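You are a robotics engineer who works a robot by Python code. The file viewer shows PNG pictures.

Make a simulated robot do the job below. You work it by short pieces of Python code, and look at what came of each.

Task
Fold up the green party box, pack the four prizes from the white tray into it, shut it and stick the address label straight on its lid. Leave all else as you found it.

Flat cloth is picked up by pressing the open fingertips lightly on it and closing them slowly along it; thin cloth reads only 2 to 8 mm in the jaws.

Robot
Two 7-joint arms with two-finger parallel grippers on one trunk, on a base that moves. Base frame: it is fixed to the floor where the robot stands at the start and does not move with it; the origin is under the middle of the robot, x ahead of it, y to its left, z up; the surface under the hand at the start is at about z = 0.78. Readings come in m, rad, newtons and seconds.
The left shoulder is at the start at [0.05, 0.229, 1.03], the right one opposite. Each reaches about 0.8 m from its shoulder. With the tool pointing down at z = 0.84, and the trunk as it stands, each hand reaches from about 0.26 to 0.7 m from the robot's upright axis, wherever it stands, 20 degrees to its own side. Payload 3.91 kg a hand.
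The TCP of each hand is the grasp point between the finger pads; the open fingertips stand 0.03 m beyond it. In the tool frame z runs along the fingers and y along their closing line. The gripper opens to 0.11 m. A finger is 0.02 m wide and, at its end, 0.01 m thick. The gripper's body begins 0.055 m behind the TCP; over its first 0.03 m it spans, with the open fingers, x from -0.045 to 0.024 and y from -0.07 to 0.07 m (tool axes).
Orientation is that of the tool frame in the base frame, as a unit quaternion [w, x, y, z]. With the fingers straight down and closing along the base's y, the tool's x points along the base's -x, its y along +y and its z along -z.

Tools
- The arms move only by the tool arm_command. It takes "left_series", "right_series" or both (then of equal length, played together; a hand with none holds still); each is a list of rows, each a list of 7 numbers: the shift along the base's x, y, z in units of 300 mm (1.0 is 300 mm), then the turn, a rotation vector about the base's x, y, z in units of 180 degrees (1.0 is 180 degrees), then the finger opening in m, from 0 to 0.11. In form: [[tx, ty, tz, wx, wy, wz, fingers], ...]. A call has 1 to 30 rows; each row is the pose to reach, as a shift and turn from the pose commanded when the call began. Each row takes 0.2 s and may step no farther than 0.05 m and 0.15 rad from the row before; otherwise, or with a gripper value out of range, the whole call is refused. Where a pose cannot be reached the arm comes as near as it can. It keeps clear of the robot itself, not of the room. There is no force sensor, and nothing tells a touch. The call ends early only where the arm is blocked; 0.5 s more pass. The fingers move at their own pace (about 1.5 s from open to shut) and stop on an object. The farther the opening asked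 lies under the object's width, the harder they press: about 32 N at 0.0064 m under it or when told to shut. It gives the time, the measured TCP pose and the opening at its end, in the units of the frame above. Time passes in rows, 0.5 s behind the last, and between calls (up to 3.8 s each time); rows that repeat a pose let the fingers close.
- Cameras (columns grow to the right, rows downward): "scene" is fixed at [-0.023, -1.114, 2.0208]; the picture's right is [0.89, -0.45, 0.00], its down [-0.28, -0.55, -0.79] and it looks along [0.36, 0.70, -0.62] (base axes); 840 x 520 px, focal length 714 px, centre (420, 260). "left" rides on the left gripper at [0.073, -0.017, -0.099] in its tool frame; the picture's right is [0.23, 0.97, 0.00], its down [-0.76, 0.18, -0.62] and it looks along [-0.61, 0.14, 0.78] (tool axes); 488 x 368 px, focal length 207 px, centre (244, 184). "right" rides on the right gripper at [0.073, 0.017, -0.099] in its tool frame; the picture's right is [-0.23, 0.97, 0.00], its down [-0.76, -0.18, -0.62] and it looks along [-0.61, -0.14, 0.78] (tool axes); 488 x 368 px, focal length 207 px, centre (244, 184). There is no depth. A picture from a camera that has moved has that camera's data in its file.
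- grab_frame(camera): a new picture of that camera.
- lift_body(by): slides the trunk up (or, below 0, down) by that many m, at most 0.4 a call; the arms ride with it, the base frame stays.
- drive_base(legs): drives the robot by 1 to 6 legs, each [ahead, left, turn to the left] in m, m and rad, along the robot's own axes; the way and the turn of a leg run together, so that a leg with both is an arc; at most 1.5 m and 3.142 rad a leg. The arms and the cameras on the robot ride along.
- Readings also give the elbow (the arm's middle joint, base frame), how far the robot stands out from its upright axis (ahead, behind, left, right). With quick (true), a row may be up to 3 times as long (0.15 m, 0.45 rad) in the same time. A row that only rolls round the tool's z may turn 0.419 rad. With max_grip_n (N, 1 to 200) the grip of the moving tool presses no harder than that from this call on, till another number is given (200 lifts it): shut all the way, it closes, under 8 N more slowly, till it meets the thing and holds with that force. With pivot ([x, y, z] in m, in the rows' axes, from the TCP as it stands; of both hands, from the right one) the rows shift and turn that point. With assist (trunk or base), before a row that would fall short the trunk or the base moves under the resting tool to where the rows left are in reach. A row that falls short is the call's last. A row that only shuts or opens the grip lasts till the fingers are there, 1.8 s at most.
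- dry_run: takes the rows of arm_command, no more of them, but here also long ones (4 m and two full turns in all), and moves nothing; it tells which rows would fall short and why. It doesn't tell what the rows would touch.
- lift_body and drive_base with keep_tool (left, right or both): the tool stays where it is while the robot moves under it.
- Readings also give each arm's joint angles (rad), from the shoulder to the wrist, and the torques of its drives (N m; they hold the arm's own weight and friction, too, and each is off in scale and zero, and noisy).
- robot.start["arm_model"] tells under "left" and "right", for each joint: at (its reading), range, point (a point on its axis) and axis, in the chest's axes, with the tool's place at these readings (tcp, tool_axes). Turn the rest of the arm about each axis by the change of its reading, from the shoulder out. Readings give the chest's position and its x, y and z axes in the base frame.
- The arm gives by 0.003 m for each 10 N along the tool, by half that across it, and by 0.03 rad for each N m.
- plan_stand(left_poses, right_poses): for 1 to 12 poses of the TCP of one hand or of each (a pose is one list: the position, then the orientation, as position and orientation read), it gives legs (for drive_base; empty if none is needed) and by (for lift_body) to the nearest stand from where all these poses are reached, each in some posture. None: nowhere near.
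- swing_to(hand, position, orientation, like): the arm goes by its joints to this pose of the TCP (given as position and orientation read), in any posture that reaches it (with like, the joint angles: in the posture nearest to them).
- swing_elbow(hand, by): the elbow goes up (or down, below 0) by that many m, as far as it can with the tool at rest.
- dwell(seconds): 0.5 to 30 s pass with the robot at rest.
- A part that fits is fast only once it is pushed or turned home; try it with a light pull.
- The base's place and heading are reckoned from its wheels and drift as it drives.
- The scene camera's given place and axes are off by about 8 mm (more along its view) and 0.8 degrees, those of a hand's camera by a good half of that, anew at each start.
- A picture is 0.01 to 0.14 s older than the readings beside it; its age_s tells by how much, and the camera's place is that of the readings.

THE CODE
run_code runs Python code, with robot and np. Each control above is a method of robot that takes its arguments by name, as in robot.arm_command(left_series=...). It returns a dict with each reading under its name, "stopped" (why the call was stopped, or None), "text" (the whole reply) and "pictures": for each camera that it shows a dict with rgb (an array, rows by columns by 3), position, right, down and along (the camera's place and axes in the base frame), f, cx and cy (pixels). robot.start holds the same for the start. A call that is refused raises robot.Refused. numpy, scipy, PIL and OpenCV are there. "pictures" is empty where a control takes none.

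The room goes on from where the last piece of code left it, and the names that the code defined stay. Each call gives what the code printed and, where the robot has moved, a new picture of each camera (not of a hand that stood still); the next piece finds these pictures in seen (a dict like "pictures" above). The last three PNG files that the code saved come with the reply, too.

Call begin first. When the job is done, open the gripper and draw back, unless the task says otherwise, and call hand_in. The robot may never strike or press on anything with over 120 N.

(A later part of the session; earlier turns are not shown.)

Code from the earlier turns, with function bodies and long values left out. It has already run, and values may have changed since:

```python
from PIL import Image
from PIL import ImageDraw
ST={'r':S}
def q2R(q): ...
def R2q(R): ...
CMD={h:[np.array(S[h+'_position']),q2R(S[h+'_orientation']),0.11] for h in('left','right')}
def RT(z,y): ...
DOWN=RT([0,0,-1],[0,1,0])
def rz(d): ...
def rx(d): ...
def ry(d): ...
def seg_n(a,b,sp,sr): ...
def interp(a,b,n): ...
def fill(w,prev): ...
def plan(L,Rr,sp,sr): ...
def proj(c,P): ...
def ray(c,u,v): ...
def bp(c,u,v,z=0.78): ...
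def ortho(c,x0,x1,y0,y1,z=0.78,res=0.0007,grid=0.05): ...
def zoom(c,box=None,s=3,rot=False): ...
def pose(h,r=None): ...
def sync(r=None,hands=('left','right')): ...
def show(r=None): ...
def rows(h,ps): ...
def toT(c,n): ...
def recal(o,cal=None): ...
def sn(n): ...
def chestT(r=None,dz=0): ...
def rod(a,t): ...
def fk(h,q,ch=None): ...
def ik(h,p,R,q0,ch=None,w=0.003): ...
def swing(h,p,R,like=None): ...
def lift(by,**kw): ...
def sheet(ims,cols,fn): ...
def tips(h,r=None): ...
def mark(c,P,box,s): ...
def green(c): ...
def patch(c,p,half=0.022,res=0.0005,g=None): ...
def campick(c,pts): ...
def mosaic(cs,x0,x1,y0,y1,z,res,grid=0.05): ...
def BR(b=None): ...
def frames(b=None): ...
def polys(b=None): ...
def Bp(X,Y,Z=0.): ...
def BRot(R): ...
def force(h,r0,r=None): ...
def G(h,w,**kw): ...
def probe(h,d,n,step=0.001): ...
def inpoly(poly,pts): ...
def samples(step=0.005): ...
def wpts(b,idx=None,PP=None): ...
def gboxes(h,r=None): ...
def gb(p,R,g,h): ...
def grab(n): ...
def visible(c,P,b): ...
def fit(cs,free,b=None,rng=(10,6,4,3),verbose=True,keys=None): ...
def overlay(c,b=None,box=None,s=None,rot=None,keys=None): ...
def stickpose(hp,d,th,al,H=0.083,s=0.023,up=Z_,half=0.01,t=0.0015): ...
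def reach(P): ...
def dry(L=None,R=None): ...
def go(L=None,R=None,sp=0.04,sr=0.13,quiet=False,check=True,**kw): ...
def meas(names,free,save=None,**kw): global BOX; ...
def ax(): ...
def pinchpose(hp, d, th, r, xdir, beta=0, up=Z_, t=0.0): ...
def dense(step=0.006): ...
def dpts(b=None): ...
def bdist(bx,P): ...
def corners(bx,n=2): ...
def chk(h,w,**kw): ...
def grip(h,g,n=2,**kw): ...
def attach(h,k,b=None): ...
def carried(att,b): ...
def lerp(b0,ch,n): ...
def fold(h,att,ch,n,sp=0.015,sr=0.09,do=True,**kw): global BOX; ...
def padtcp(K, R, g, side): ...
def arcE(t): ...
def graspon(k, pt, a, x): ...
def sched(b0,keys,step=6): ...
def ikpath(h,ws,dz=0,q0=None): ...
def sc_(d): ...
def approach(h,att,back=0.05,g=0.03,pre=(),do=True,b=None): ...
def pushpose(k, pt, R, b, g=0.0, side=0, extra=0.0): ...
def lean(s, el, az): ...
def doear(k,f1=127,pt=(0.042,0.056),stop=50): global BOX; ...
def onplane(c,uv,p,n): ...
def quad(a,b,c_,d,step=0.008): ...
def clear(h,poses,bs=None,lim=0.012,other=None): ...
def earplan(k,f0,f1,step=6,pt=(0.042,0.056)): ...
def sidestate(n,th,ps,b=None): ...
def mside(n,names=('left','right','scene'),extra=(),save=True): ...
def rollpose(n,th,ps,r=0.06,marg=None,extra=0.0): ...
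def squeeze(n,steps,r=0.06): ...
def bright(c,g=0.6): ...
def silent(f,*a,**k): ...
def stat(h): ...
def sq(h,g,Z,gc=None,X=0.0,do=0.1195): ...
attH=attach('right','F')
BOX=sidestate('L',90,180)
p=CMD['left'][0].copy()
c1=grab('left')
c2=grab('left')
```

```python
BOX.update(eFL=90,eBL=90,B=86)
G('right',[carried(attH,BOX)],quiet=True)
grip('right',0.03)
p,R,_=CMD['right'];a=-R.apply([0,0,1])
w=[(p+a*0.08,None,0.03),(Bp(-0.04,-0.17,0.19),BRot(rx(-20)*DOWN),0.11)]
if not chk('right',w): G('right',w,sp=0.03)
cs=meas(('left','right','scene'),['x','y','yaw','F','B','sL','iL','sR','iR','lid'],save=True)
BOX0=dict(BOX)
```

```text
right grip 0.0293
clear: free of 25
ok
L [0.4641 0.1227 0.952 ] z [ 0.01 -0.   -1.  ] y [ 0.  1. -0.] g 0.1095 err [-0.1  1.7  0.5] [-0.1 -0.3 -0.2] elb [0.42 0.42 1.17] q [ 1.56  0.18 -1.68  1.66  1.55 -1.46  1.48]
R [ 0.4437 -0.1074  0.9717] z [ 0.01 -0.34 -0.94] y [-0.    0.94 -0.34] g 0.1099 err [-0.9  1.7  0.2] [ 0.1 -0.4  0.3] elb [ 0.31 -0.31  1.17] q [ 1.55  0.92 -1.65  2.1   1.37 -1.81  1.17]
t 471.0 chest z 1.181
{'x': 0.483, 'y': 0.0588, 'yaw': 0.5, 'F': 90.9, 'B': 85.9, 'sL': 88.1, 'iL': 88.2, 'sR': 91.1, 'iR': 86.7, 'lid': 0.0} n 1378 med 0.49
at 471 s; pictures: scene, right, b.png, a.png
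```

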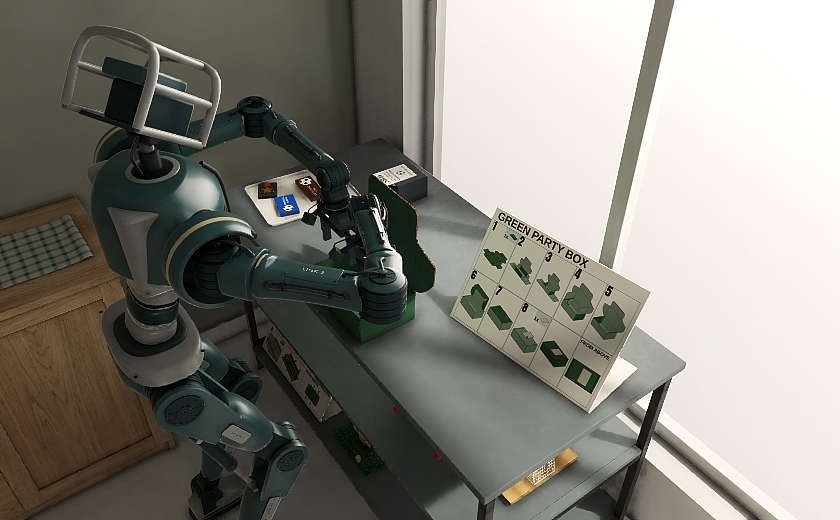

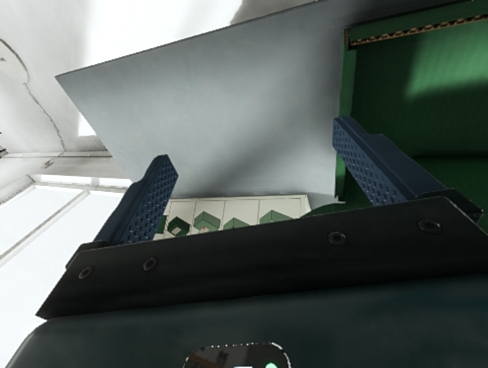

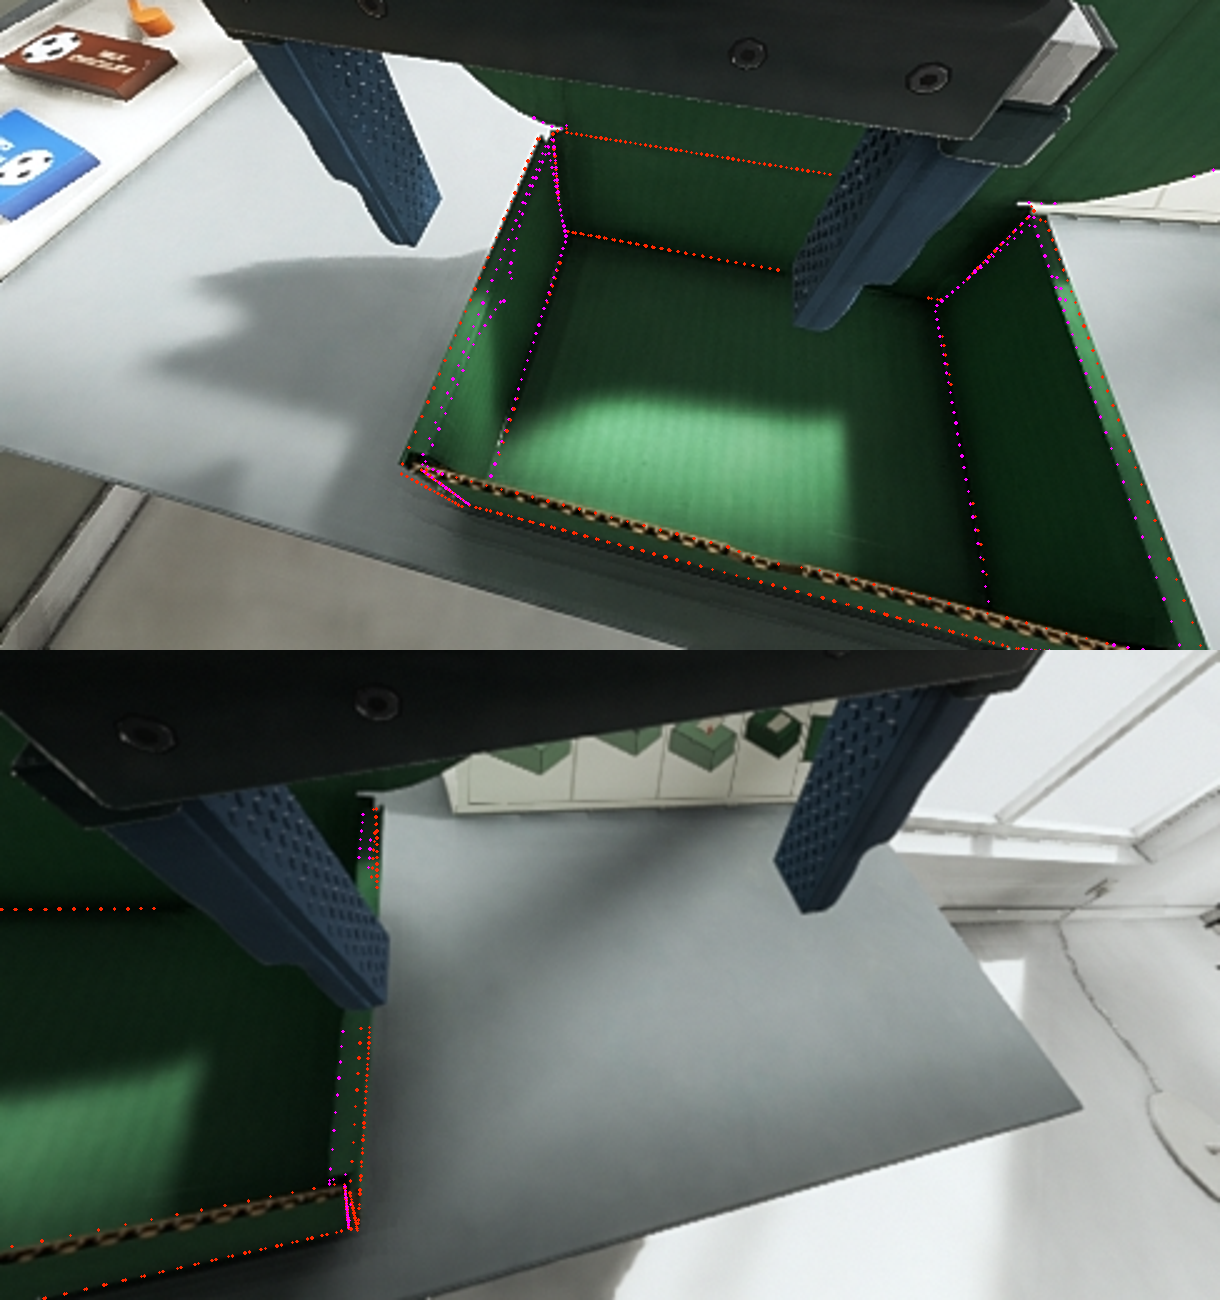

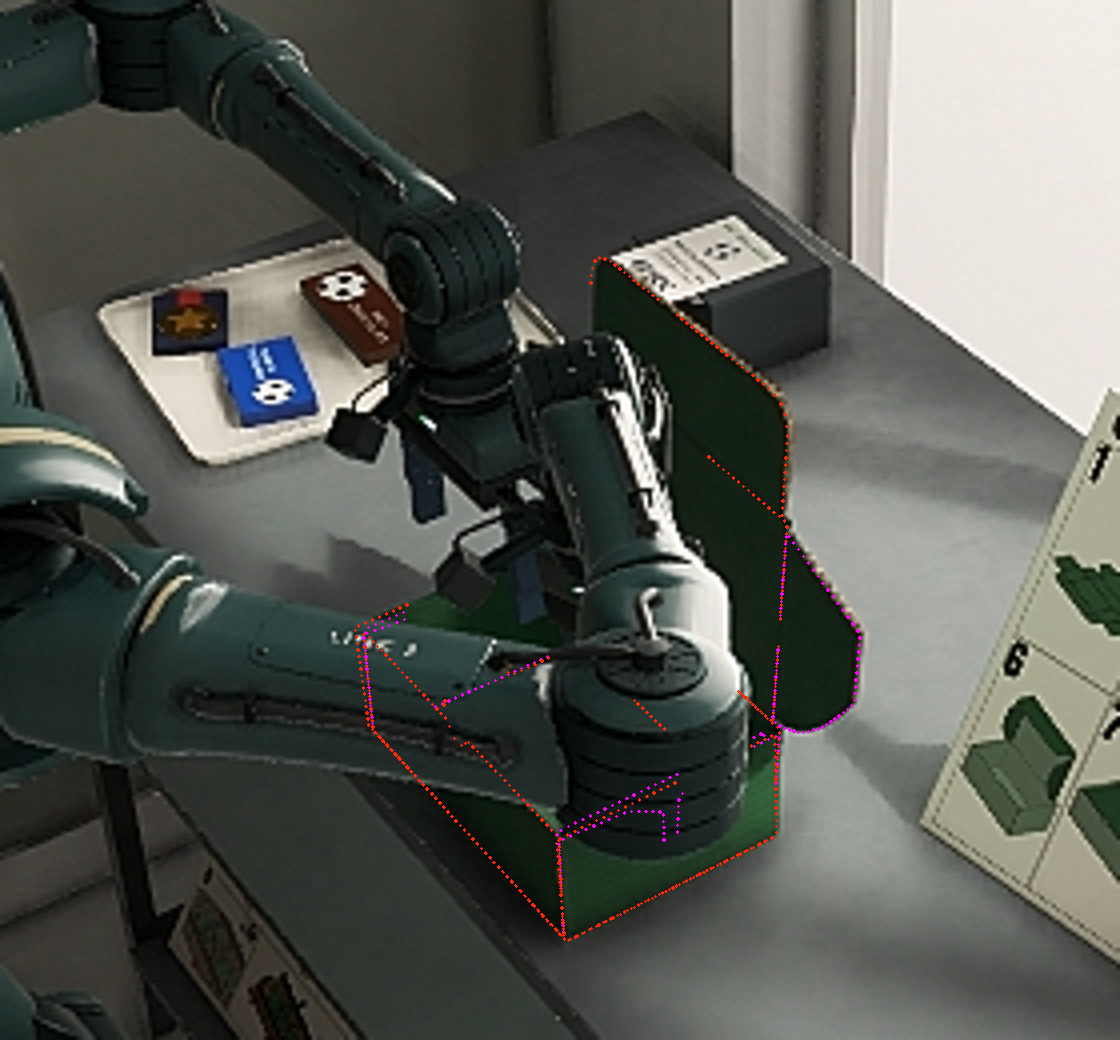

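```python
BOX.update(sL=89,iL=90,sR=90,iR=90,F=89.5,x=0.4838,y=0.0595,yaw=0.2)
TV=[]
for p,R in [((0.47,0.35,0.97),DOWN),((0.50,0.60,0.92),DOWN),((0.62,0.58,0.92),DOWN),((0.60,0.55,0.92),rz(50)*DOWN),((0.52,0.56,0.90),rz(70)*DOWN)]:
    w=[(np.array(p),R,0.11)]
    if chk('left',w): continue
    G('left',w,quiet=True);TV.append(grab('left'))
print(len(TV))
sheet([zoom(c,(0,0,488,260),2,True) for c in TV[1:]],2,'b.png')
sheet([ortho(c,0.43,0.77,0.45,0.72,z=0.795,res=0.0005) for c in TV[1:]],2,'a.png')
```

```text
clear: free of 23
ok
clear: free of 26
ok
clear: free of 13
ok
clear: free of 9
ok
clear: free of 9
ok
5
at 479 s; pictures: scene, left, b.png, a.png
```

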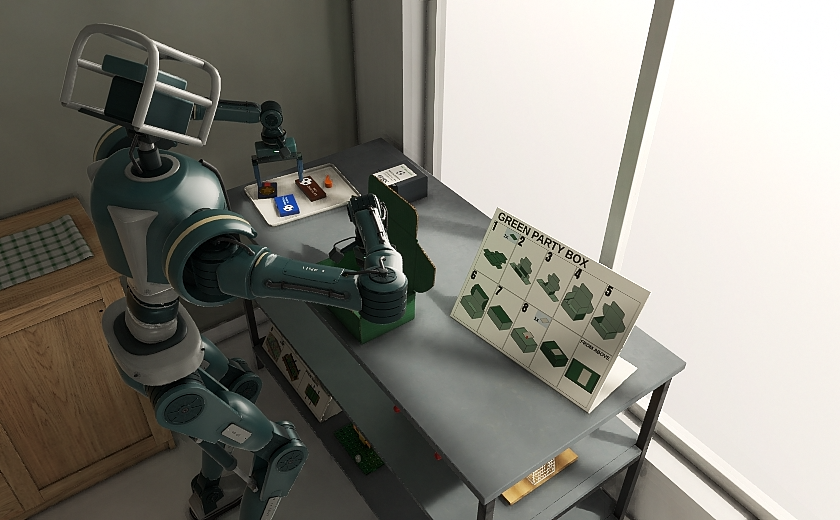

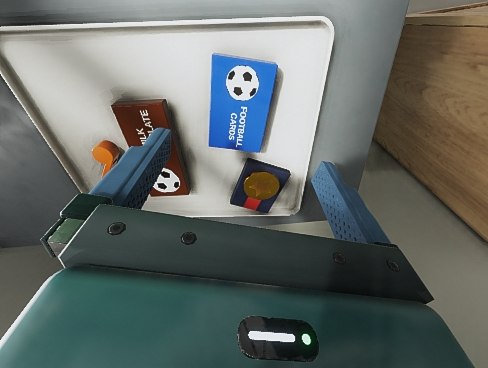

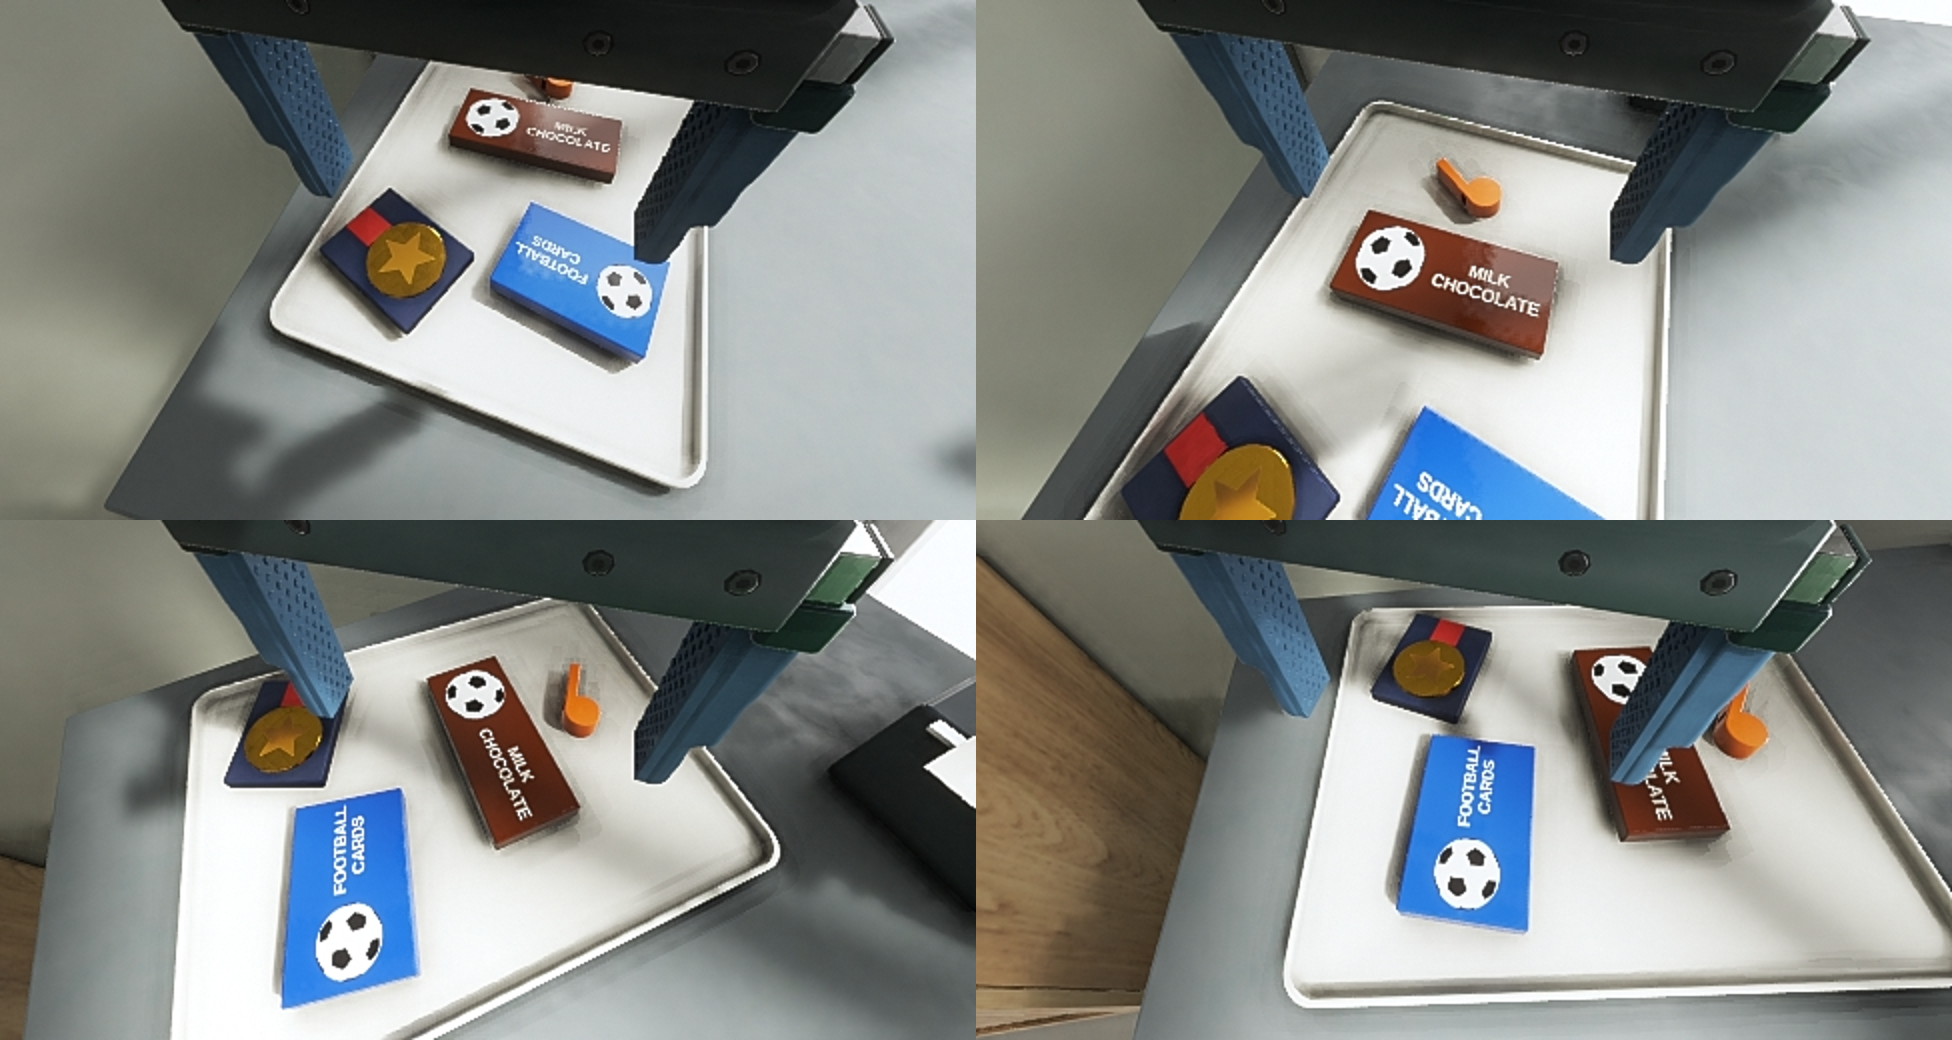

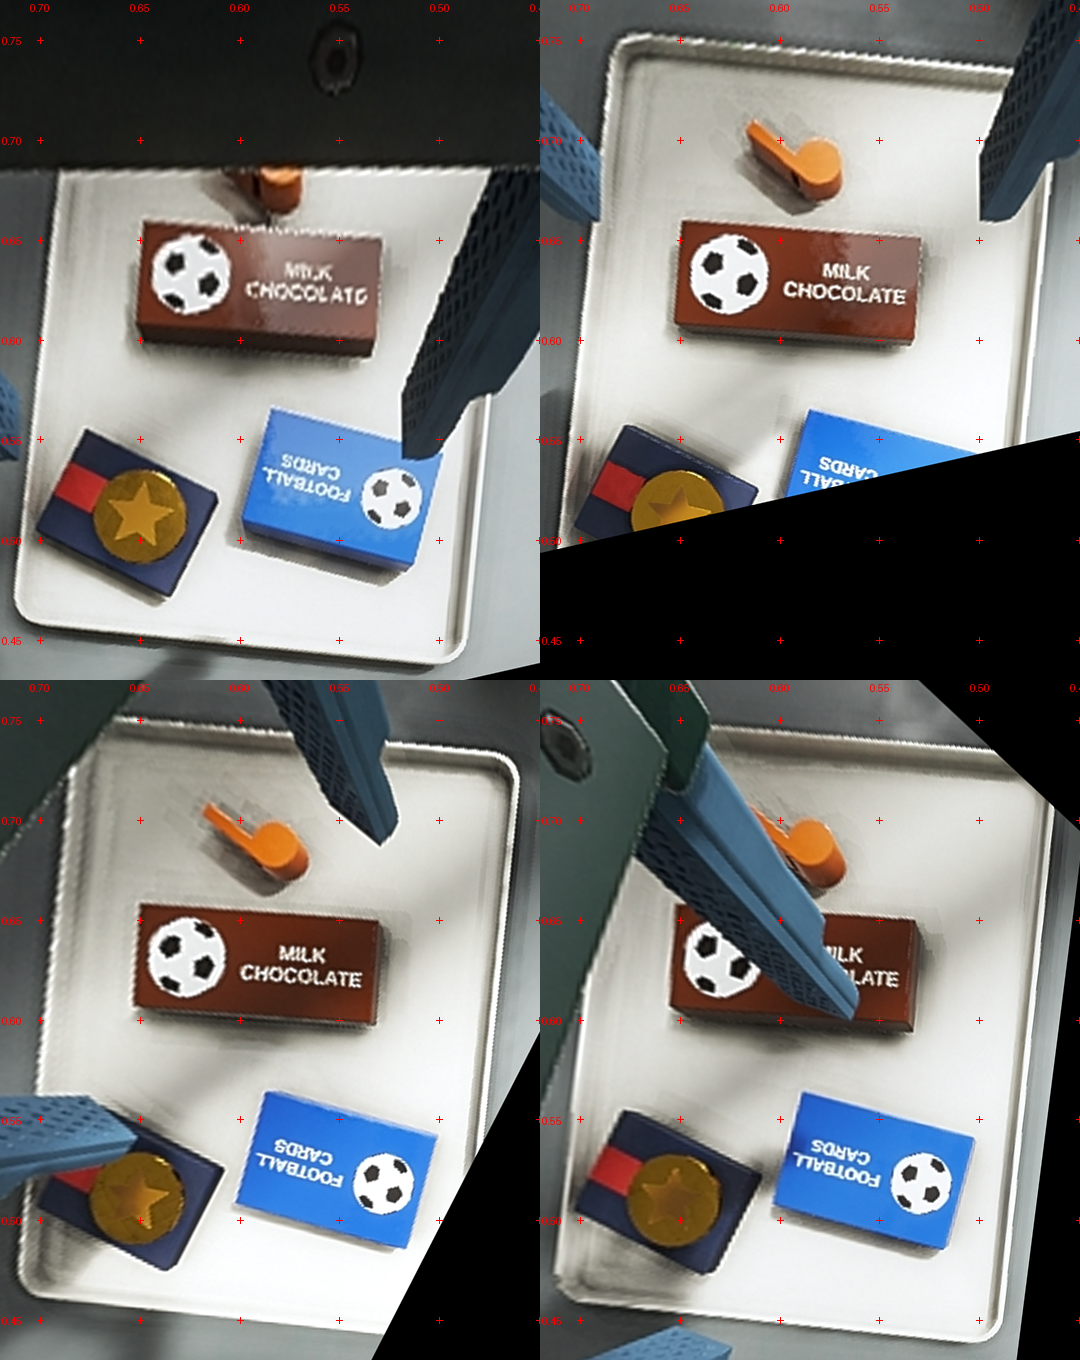

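```python
def tri(obs):
    A=np.zeros((3,3));bb=np.zeros(3);L=[]
    for c,P in obs:
        d=P-c['position'];d/=np.linalg.norm(d);M=np.eye(3)-np.outer(d,d);A+=M;bb+=M@c['position'];L.append((M,c['position']))
    X=np.linalg.solve(A,bb);return X,max(np.linalg.norm(M@(X-o)) for M,o in L)
def op(i,col,row): return (TV[i],np.array([0.77-row*0.0005,0.72-col*0.0005,0.795]))
D={'choc':[{1:(143,221),2:(142,221),3:(140,224),4:(136,224)},{1:(382,239),2:(381,237),3:(379,241),4:(376,240)},{1:(375,343),2:(374,340),3:(372,342),4:(370,344)},{1:(137,324),2:(136,323),3:(133,325),4:(131,327)}],
'cards':[{1:(271,407),2:(269,409),3:(266,411),4:(263,412)},{3:(437,454),4:(435,457),1:(442,454)},{1:(413,563),3:(408,566),4:(406,566)},{1:(243,520),3:(237,523),4:(235,523)}],
'medal':[{1:(87,430),2:(86,426),4:(87,430)},{1:(217,494),2:(217,488),3:(223,488),4:(220,497)},{1:(169,597),3:(173,588),4:(171,594)},{1:(37,528),4:(36,527)}],
'whistle':[{2:(278,158),3:(281,163),4:(275,163)},{2:(212,123),3:(207,126)}]}
PZ={}
for k,v in D.items():
    X=[tri([op(i,*px) for i,px in d.items()]) for d in v];PZ[k]=np.array([x[0] for x in X])
    print(k,np.round(PZ[k],4).tolist(),np.round([x[1]*1000 for x in X],1))
    if len(X)==4:
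        P=PZ[k];e1=(P[0]-P[1]+P[3]-P[2])/2;e2=(P[0]-P[3]+P[1]-P[2])/2
        print('  c',np.round(P.mean(0),4),'long',round(np.linalg.norm(e1[:2]),4),'short',round(np.linalg.norm(e2[:2]),4),'long dir',np.degrees(np.arctan2(e1[1],e1[0])).round(1),'short dir',np.degrees(np.arctan2(e2[1],e2[0])).round(1))
sheet([zoom(TV[1],(230,70,350,190),7,True),zoom(TV[4],(200,130,320,250),7,True),zoom(TV[2],(190,110,310,230),7,True),zoom(TV[3],(140,110,260,230),7,True)],2,'a.png')
```

```text
choc [[0.6564, 0.6479, 0.7986], [0.6487, 0.5302, 0.7979], [0.5984, 0.5336, 0.7963], [0.6065, 0.6513, 0.7977]] [1.6 1.4 1.5 1.6]
  c [0.6275 0.5908 0.7976] long 0.118 short 0.0502 long dir 86.1 short dir -3.9
cards [[0.5641, 0.5852, 0.7996], [0.542, 0.5012, 0.7978], [0.4877, 0.5155, 0.7992], [0.5089, 0.599, 0.7997]] [1.6 1.4 0.9 1. ]
  c [0.5257 0.5502 0.7991] long 0.0865 short 0.0565 long dir 75.5 short dir -14.4
medal [[0.5562, 0.6777, 0.7932], [0.5243, 0.6123, 0.7898], [0.4728, 0.6373, 0.7896], [0.5063, 0.7018, 0.7949]] [0.9 2.7 1.1 0.3]
  c [0.5149 0.6573 0.7919] long 0.0727 short 0.0563 long dir 63.3 short dir -25.8
whistle [[0.6894, 0.5811, 0.7948], [0.7026, 0.6122, 0.8027]] [1.6 0.3]
at 479 s; pictures: a.png
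```

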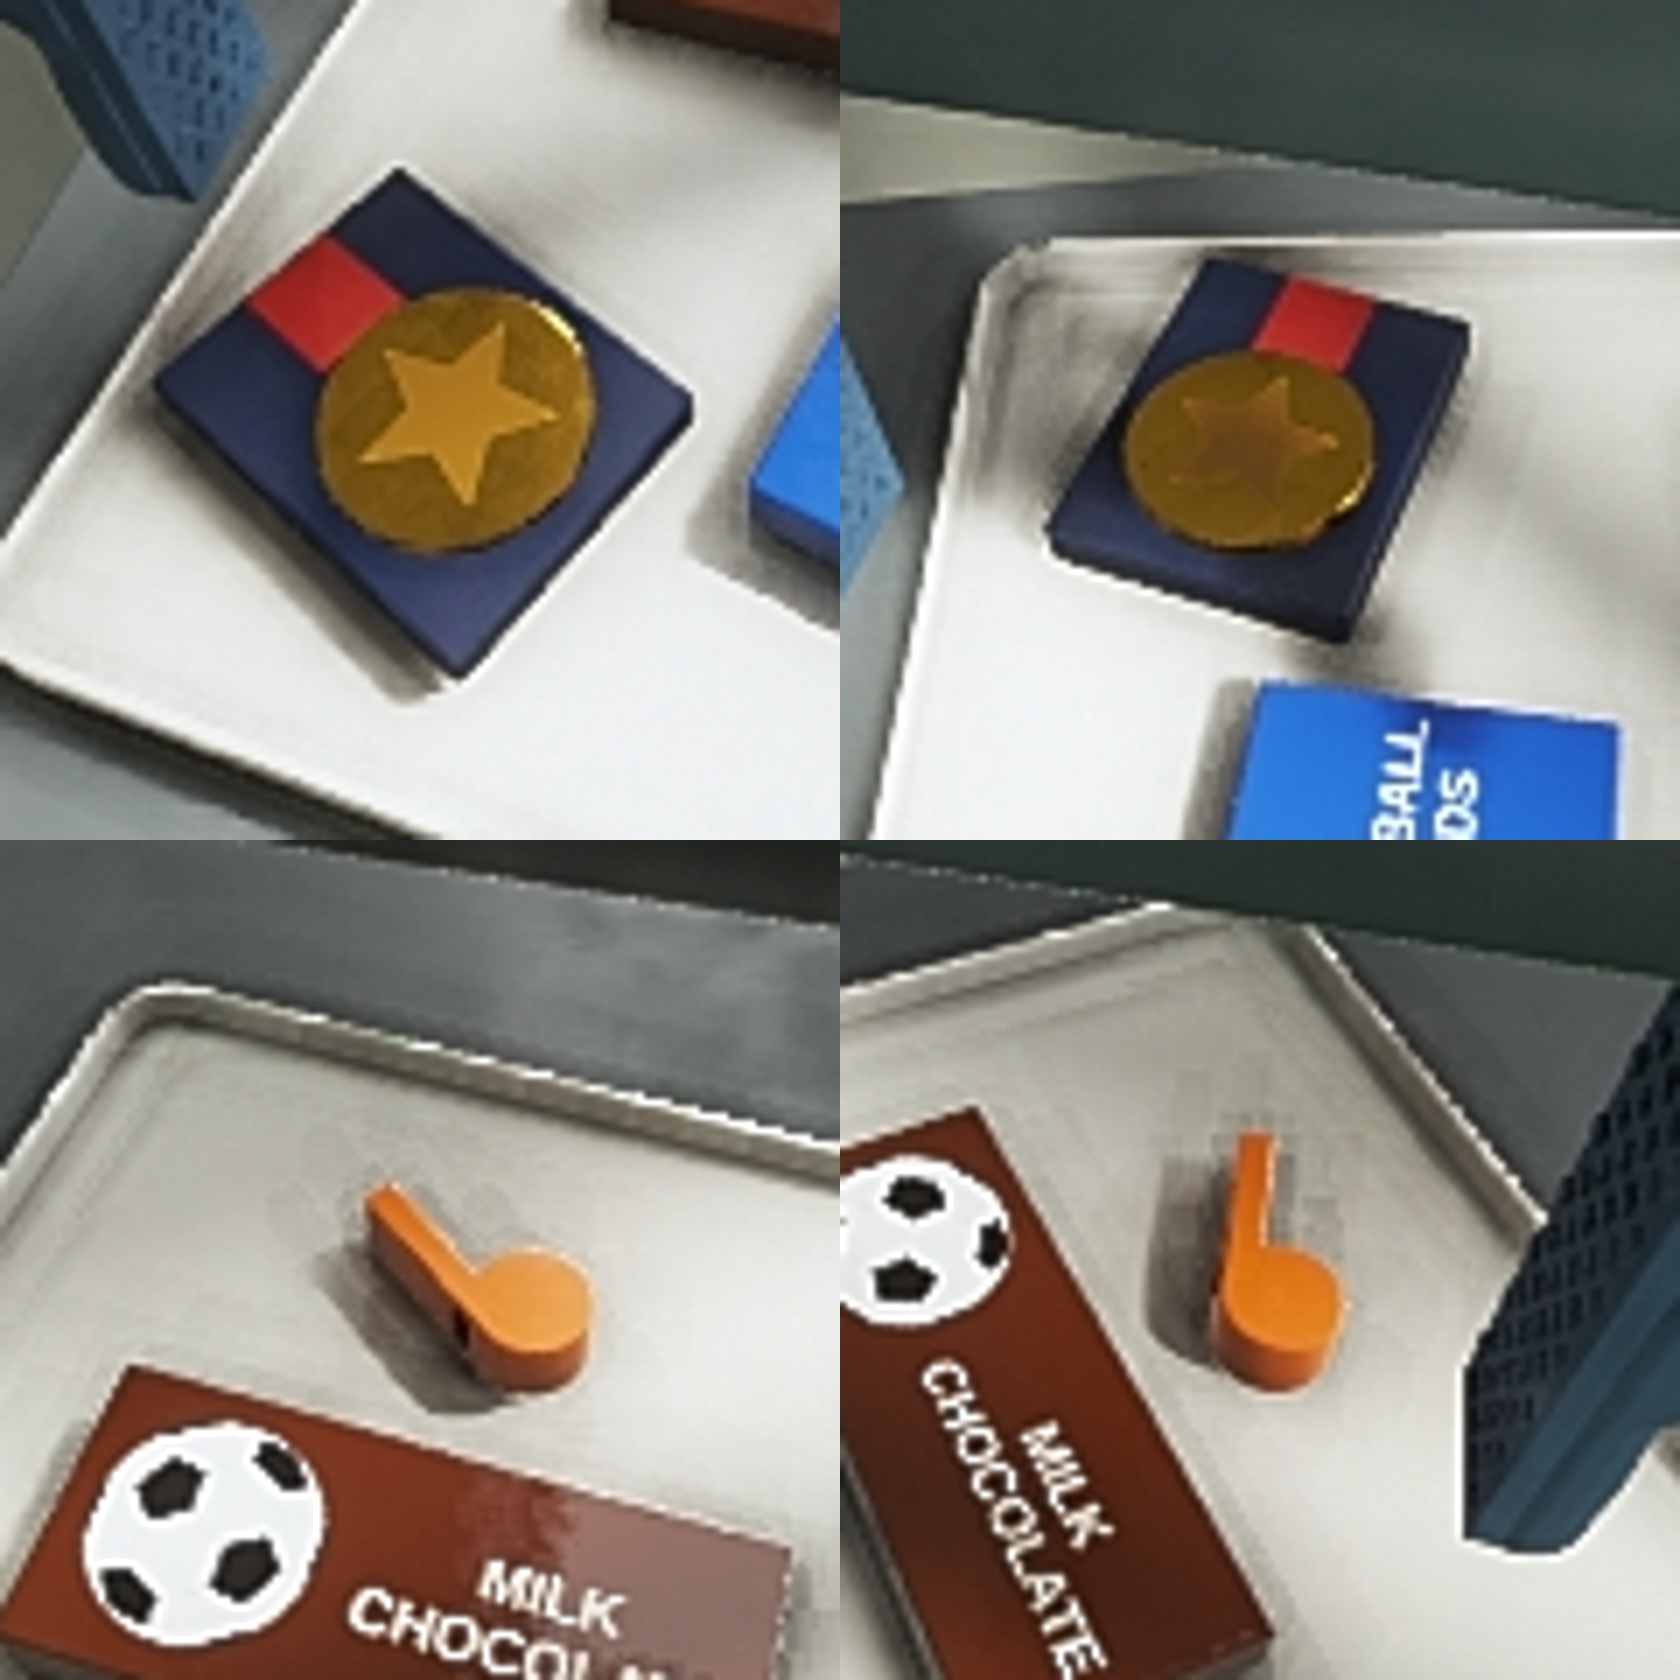

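```python
w=[(np.array([0.42,-0.27,0.97]),rx(-10)*DOWN,0.11)]
if not chk('right',w): G('right',w,quiet=True)
def dirv(a): return np.array([np.cos(np.radians(a)),np.sin(np.radians(a)),0.])
PR={'medal':dict(c=(0.5149,0.6573),a=63.3,w=0.055,off=0.010,X=0.032,Y=-0.003,ya=0),
'choc':dict(c=(0.6275,0.5908),a=86.1,w=0.050,off=0.028,X=0.010,Y=-0.0615,ya=0),
'cards':dict(c=(0.5257,0.5502),a=75.5,w=0.0565,off=0.018,X=0.0,Y=0.059,ya=0),
'whistle':dict(c=(0.687,0.581),a=55,w=0.024,off=0.0,X=-0.031,Y=-0.012,ya=90)}
def gpos(k,z):
    d=PR[k];return np.array([*d['c'],z])-dirv(d['a'])*d['off']
def hover(k,z=0.85,m=0.012):
    d=PR[k];R=rz(d['a'])*DOWN
    w=[(gpos(k,0.92),R,d['w']+m),(gpos(k,z),)]
    assert not dry(L=w+[(gpos(k,0.8155),)])
    G('left',w,sp=0.03)
    c=grab('left');x,y=d['c']
    im=ortho(c,x-0.08,x+0.08,y-0.08,y+0.08,z={'medal':0.793,'choc':0.7975,'cards':0.799,'whistle':0.80}[k],res=0.00025,grid=0.02)
    dr=ImageDraw.Draw(im);f=dirv(d['a']);s=dirv(d['a']+90);p=pose('left')[0];g=d['w']+m
    for sg in(1,-1):
        Q=[p+f*a+s*sg*b for a,b in((.01,g/2),(.01,g/2+.01),(-.01,g/2+.01),(-.01,g/2),(.01,g/2))]
        dr.line([((y+0.08-q[1])/0.00025,(x+0.08-q[0])/0.00025) for q in Q],fill=(0,255,0),width=2)
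    im.save('a.png');return c
c=hover('medal')
```

```text
clear: free of 17
ok
ok
L [0.51  0.65  0.849] z [ 0.  0. -1.] y [-0.89  0.45 -0.  ] g 0.0677 err [-0.4  1.6 -1. ] [ 0.  -0.3 -0.1] elb [0.23 0.66 1.15] q [ 1.3   1.22 -1.67  1.34  1.56 -1.21  1.23]
R [ 0.4202 -0.2693  0.9711] z [-0.   -0.18 -0.98] y [-0.01  0.98 -0.18] g 0.1099 err [0.2 0.7 1.1] [-0.1  0.2  0.3] elb [ 0.16 -0.38  1.18] q [ 1.5   1.47 -1.57  2.05  1.38 -1.61  0.58]
t 482.2 chest z 1.1788
at 482 s; pictures: scene, right, left, a.png
```

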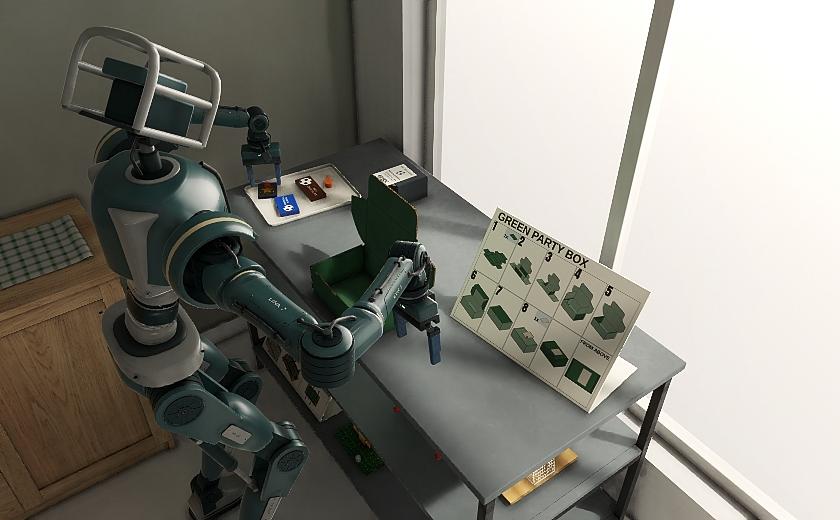

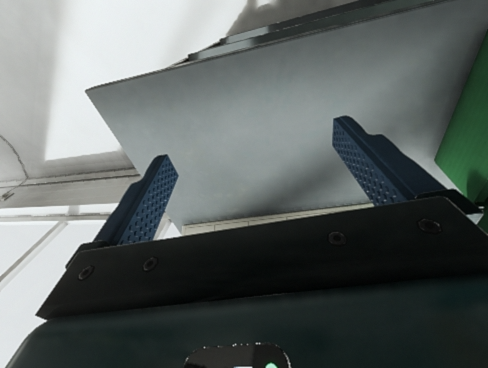

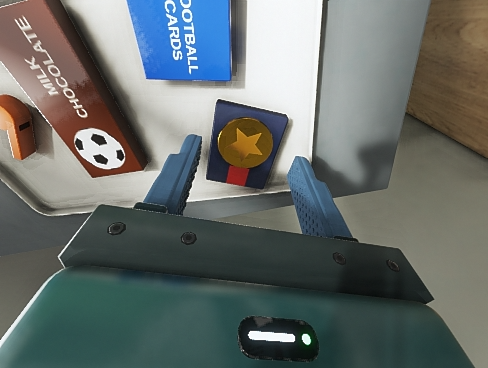

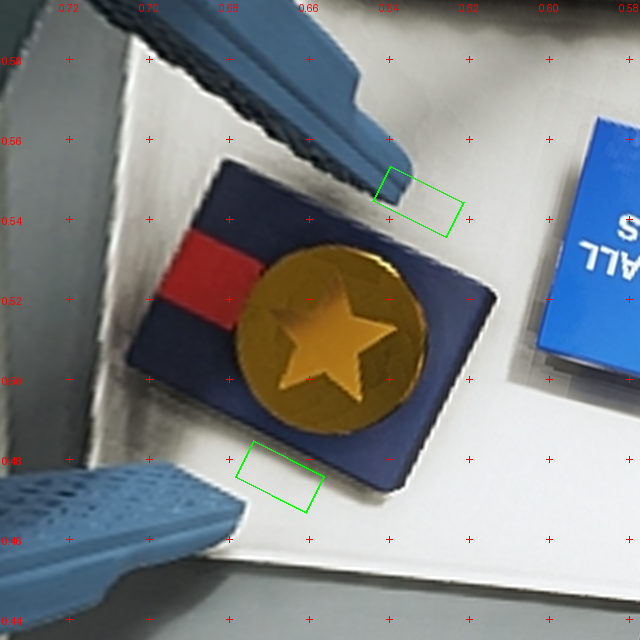

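```python
def pick(k,shift=0.0,z=0.8158,N=15):
    d=PR[k];p=gpos(k,z)+dirv(d['a']+90)*shift
    G('left',[(p+[0,0,0.02],),(p,)],sp=0.01,quiet=True);stat('left')
    grip('left',0.0,max_grip_n=N)
    d['zg']=pose('left')[0][2]
    G('left',[(p+[0,0,0.02],)],sp=0.01,quiet=True)
    G('left',[(p+[0,0,0.125],)],sp=0.025)
pick('medal',0.001)
```

```text
0.067 0.0677 pos [0.0275 0.5904 0.0356] err [-0.3  1.2  1.3] other [0.3 0.7 0.7]
left grip 0.0575
L [0.5095 0.65   0.9395] z [ 0.  0. -1.] y [-0.89  0.45 -0.  ] g 0.0575 err [ 0.   1.2 -1.3] [ 0.  -0.3 -0.1] elb [0.21 0.68 1.17] q [ 1.43  1.3  -1.54  1.44  1.54 -1.45  1.25]
R [ 0.4204 -0.2693  0.9706] z [-0.   -0.18 -0.98] y [-0.01  0.98 -0.18] g 0.1099 err [0.4 0.7 0.6] [-0.2  0.3  0.3] elb [ 0.16 -0.38  1.18] q [ 1.5   1.47 -1.57  2.05  1.38 -1.61  0.58]
t 486.9 chest z 1.1788
at 487 s; pictures: scene, left
```

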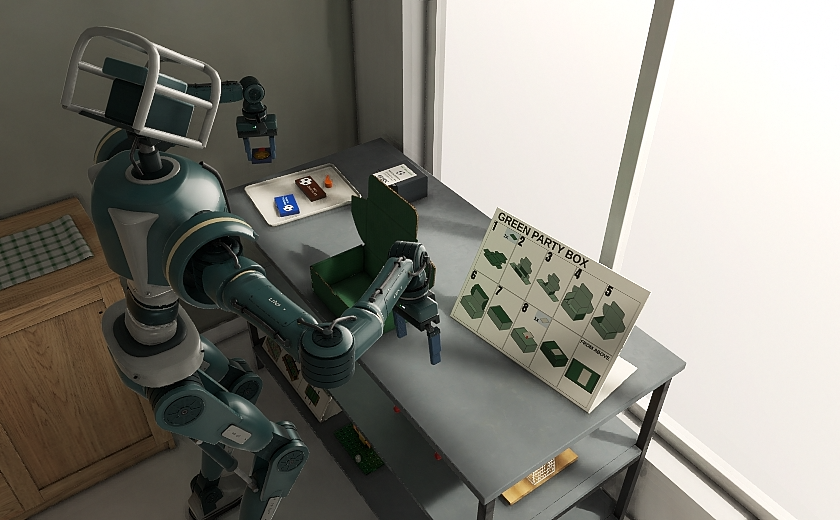

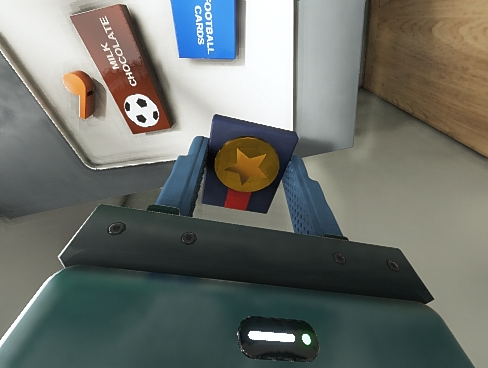

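```python
def ppose(k,Z):
    d=PR[k];return Bp(d['X'],d['Y'],0)*[1,1,0]+[0,0,Z]-rz(BOX['yaw']).apply(dirv(d['ya']))*d['off'],BRot(rz(d['ya'])*DOWN)
def carry(k):
    d=PR[k];p,R=ppose(k,0.94)
    w=[(np.array([0.45,0.40,0.945]),R),(np.array([min(p[0],0.455),0.2,0.945]),),(np.array([min(p[0],0.47),p[1],0.94]),),(p,)]
    g0=CMD['left'][2];CMD['left'][2]=ST['r']['left_grip_width']+0.006
    bad=chk('left',w+[(ppose(k,d['zg']+0.001)[0],)]);CMD['left'][2]=g0
    assert not bad
    G('left',w,sp=0.03,sr=0.1,quiet=True)
def put(k,dz=0.001):
    d=PR[k];p,R=ppose(k,d['zg']+dz)
    G('left',[(p+[0,0,0.025],)],sp=0.02,quiet=True);G('left',[(p,)],sp=0.008,quiet=True);stat('left')
    grip('left',ST['r']['left_grip_width']+0.006)
    G('left',[(p+[0,0,0.03],)],sp=0.01,quiet=True);G('left',[(p+[-0.01,0,0.125],)],sp=0.025)
carry('medal')
cs=[grab(n) for n in('left','scene')];b=fit(cs,['x','y','yaw','B'])
put('medal')
```

```text
clear: tip+/base 6mm@78, tip-/base 6mm@78, tip+/table 6mm@78, tip-/table 6mm@78 of 79
ok
{'x': 0.4855, 'y': 0.0605, 'yaw': 0.1, 'B': 86.5} n 900 med 0.5
0.0 0.0575 pos [ 0.0224 -0.0014  0.0368] err [0.4 1.6 0.2] other [0.4 0.7 0.7]
left grip 0.0632
L [0.495  0.0578 0.9424] z [ 0. -0. -1.] y [-0.01  1.   -0.  ] g 0.0632 err [-0.8  1.2 -0.7] [-0.  -0.1  0.2] elb [0.42 0.35 1.15] q [ 1.45 -0.04 -1.58  1.32  1.45 -1.53  1.37]
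R [ 0.4203 -0.2692  0.9706] z [-0.   -0.18 -0.98] y [-0.01  0.98 -0.18] g 0.1099 err [0.3 0.8 0.6] [-0.2  0.3  0.3] elb [ 0.16 -0.38  1.18] q [ 1.5   1.46 -1.58  2.05  1.38 -1.6   0.58]
t 498.0 chest z 1.1836
at 498 s; pictures: scene, left
```

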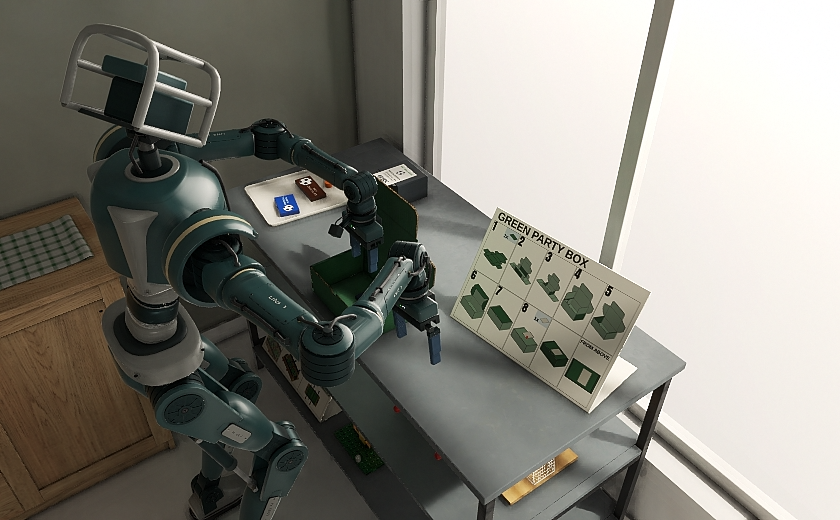

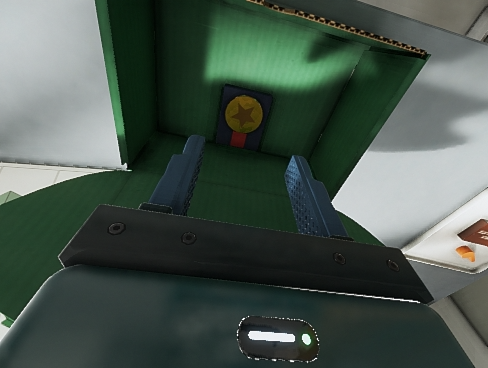

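```python
def boxview(z=0.794,fn='b.png'):
    global BOX
    cs=[grab(n) for n in('left','scene')];b=fit(cs,['x','y','yaw','B']);BOX.update({k:b[k] for k in('x','y','yaw','B')})
    x,y=BOX['x'],BOX['y'];im=ortho(cs[0],x-0.09,x+0.09,y-0.13,y+0.13,z=z,res=0.00025,grid=0)
    im=Image.fromarray(np.clip(255*(np.asarray(im)/255.)**0.6,0,255).astype(np.uint8));dr=ImageDraw.Draw(im)
    for X in np.arange(-0.08,0.081,0.02):
        for Y in np.arange(-0.12,0.121,0.02):
            q=Bp(X,Y);u,v=(y+0.13-q[1])/0.00025,(x+0.09-q[0])/0.00025;dr.line((u-3,v,u+3,v),fill='red');dr.line((u,v-3,u,v+3),fill='red')
            if abs(Y-0.12)<1e-6: dr.text((u+4,v),'%.2f'%X,fill='red')
            if abs(X-0.08)<1e-6: dr.text((u,v+4),'%.2f'%Y,fill='red')
    im.save(fn)
boxview()
def back():
    w=[(np.array([0.46,CMD['left'][0][1],0.945]),),(np.array([0.46,0.36,0.945]),)]
    assert not chk('left',w);G('left',w,quiet=True)
back();PR['cards']['w']=0.058;PR['choc']['w']=0.052
c=hover('cards')
```

```text
{'x': 0.4858, 'y': 0.0597, 'yaw': 0.2, 'B': 86.5} n 859 med 0.43
clear: free of 35
ok
ok
L [0.5211 0.5335 0.8501] z [ 0.  0. -1.] y [-0.97  0.25  0.  ] g 0.0692 err [-0.1  0.8  0.1] [ 0.2 -0.  -0. ] elb [0.26 0.65 1.13] q [ 1.23  1.11 -1.55  1.57  1.42 -1.29  1.8 ]
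R [ 0.4202 -0.2693  0.9708] z [-0.   -0.18 -0.98] y [-0.01  0.98 -0.18] g 0.1099 err [0.2 0.7 0.8] [-0.1  0.2  0.3] elb [ 0.16 -0.38  1.17] q [ 1.51  1.47 -1.57  2.05  1.39 -1.62  0.58]
t 503.6 chest z 1.1769
at 504 s; pictures: scene, left, b.png, a.png
```

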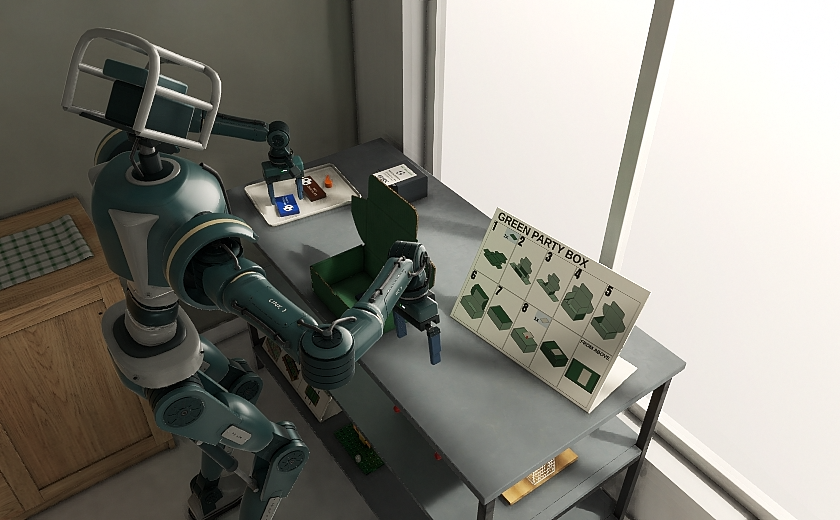

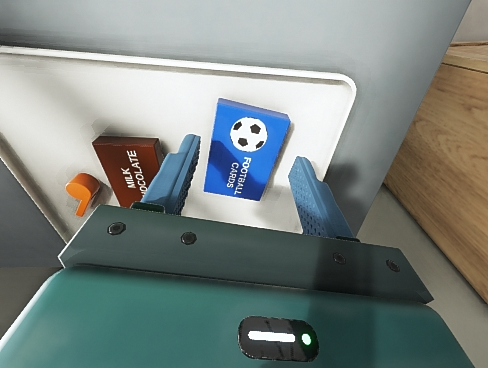

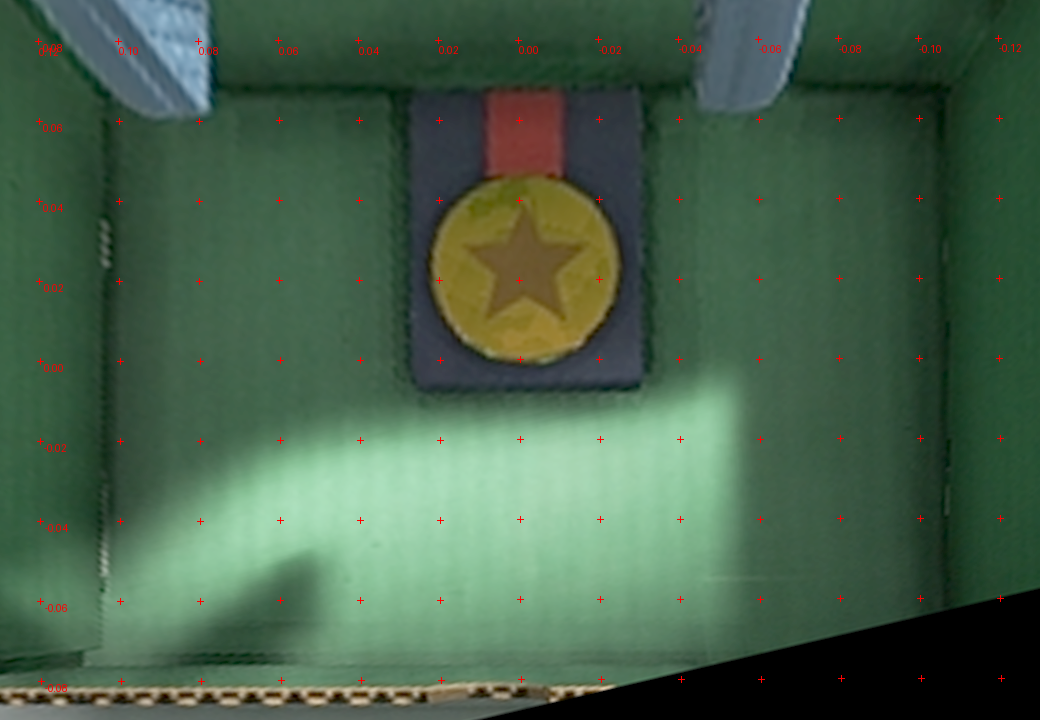

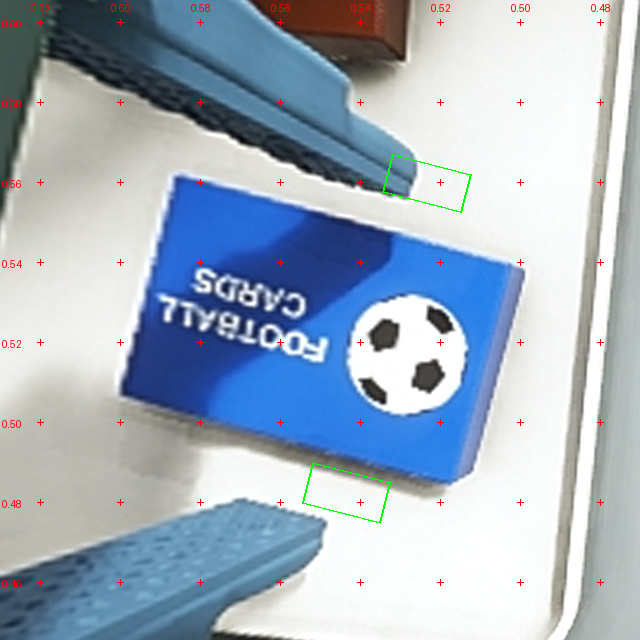

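```python
PR['cards'].update(X=-0.004,Y=0.059)
pick('cards',0.002)
print(ST['r']['left_grip_width']);assert 0.05<ST['r']['left_grip_width']<0.064
c=grab('left');zoom(c,(100,0,400,260),3,True).save('a.png')
carry('cards')
p,R=ppose('cards',0.86);G('left',[(p,)],sp=0.02)
boxview()
```

```text
0.07 0.0692 pos [0.0336 0.4755 0.0341] err [-1.6  2.1 -0.2] other [0.3 0.6 0.5]
left grip 0.0572
L [0.5184 0.5345 0.9411] z [ 0.  0. -1.] y [-0.97  0.25  0.  ] g 0.0572 err [-0.8  1.2  0.3] [ 0.  0. -0.] elb [0.24 0.66 1.15] q [ 1.4   1.17 -1.48  1.67  1.49 -1.51  1.81]
R [ 0.4204 -0.2692  0.9707] z [-0.   -0.18 -0.98] y [-0.01  0.98 -0.18] g 0.1099 err [0.4 0.8 0.7] [-0.2  0.3  0.3] elb [ 0.16 -0.39  1.17] q [ 1.51  1.47 -1.57  2.05  1.4  -1.63  0.58]
t 508.6 chest z 1.172
0.0572
clear: tip+/base 4mm@59, tip-/base 4mm@59, tip+/table 5mm@59, tip-/table 5mm@59, rail/iL 7mm@59, rail/tL 7mm@59, fin+/iL 7mm@59, rail/sL 7mm@59, fin+/tL 7mm@54, fin+/eFL 8mm@56, rail/eFL 11mm@59, tip+/iL 12mm@59 of 60
ok
L [0.4636 0.1189 0.8592] z [-0. -0. -1.] y [-0.01  1.   -0.  ] g 0.0572 err [ 0.   0.3 -0.8] [-0.1  0.   0.1] elb [0.41 0.41 1.09] q [ 1.29  0.17 -1.65  1.57  1.29 -1.45  1.44]
R [ 0.4204 -0.2693  0.9707] z [-0.   -0.18 -0.98] y [-0.01  0.98 -0.18] g 0.1099 err [0.4 0.7 0.7] [-0.3  0.2  0.3] elb [ 0.16 -0.39  1.17] q [ 1.51  1.47 -1.57  2.05  1.39 -1.62  0.58]
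t 515.0 chest z 1.1781
{'x': 0.4842, 'y': 0.0601, 'yaw': 0.1, 'B': 86.1} n 653 med 0.32
at 515 s; pictures: scene, left, a.png, b.png
```

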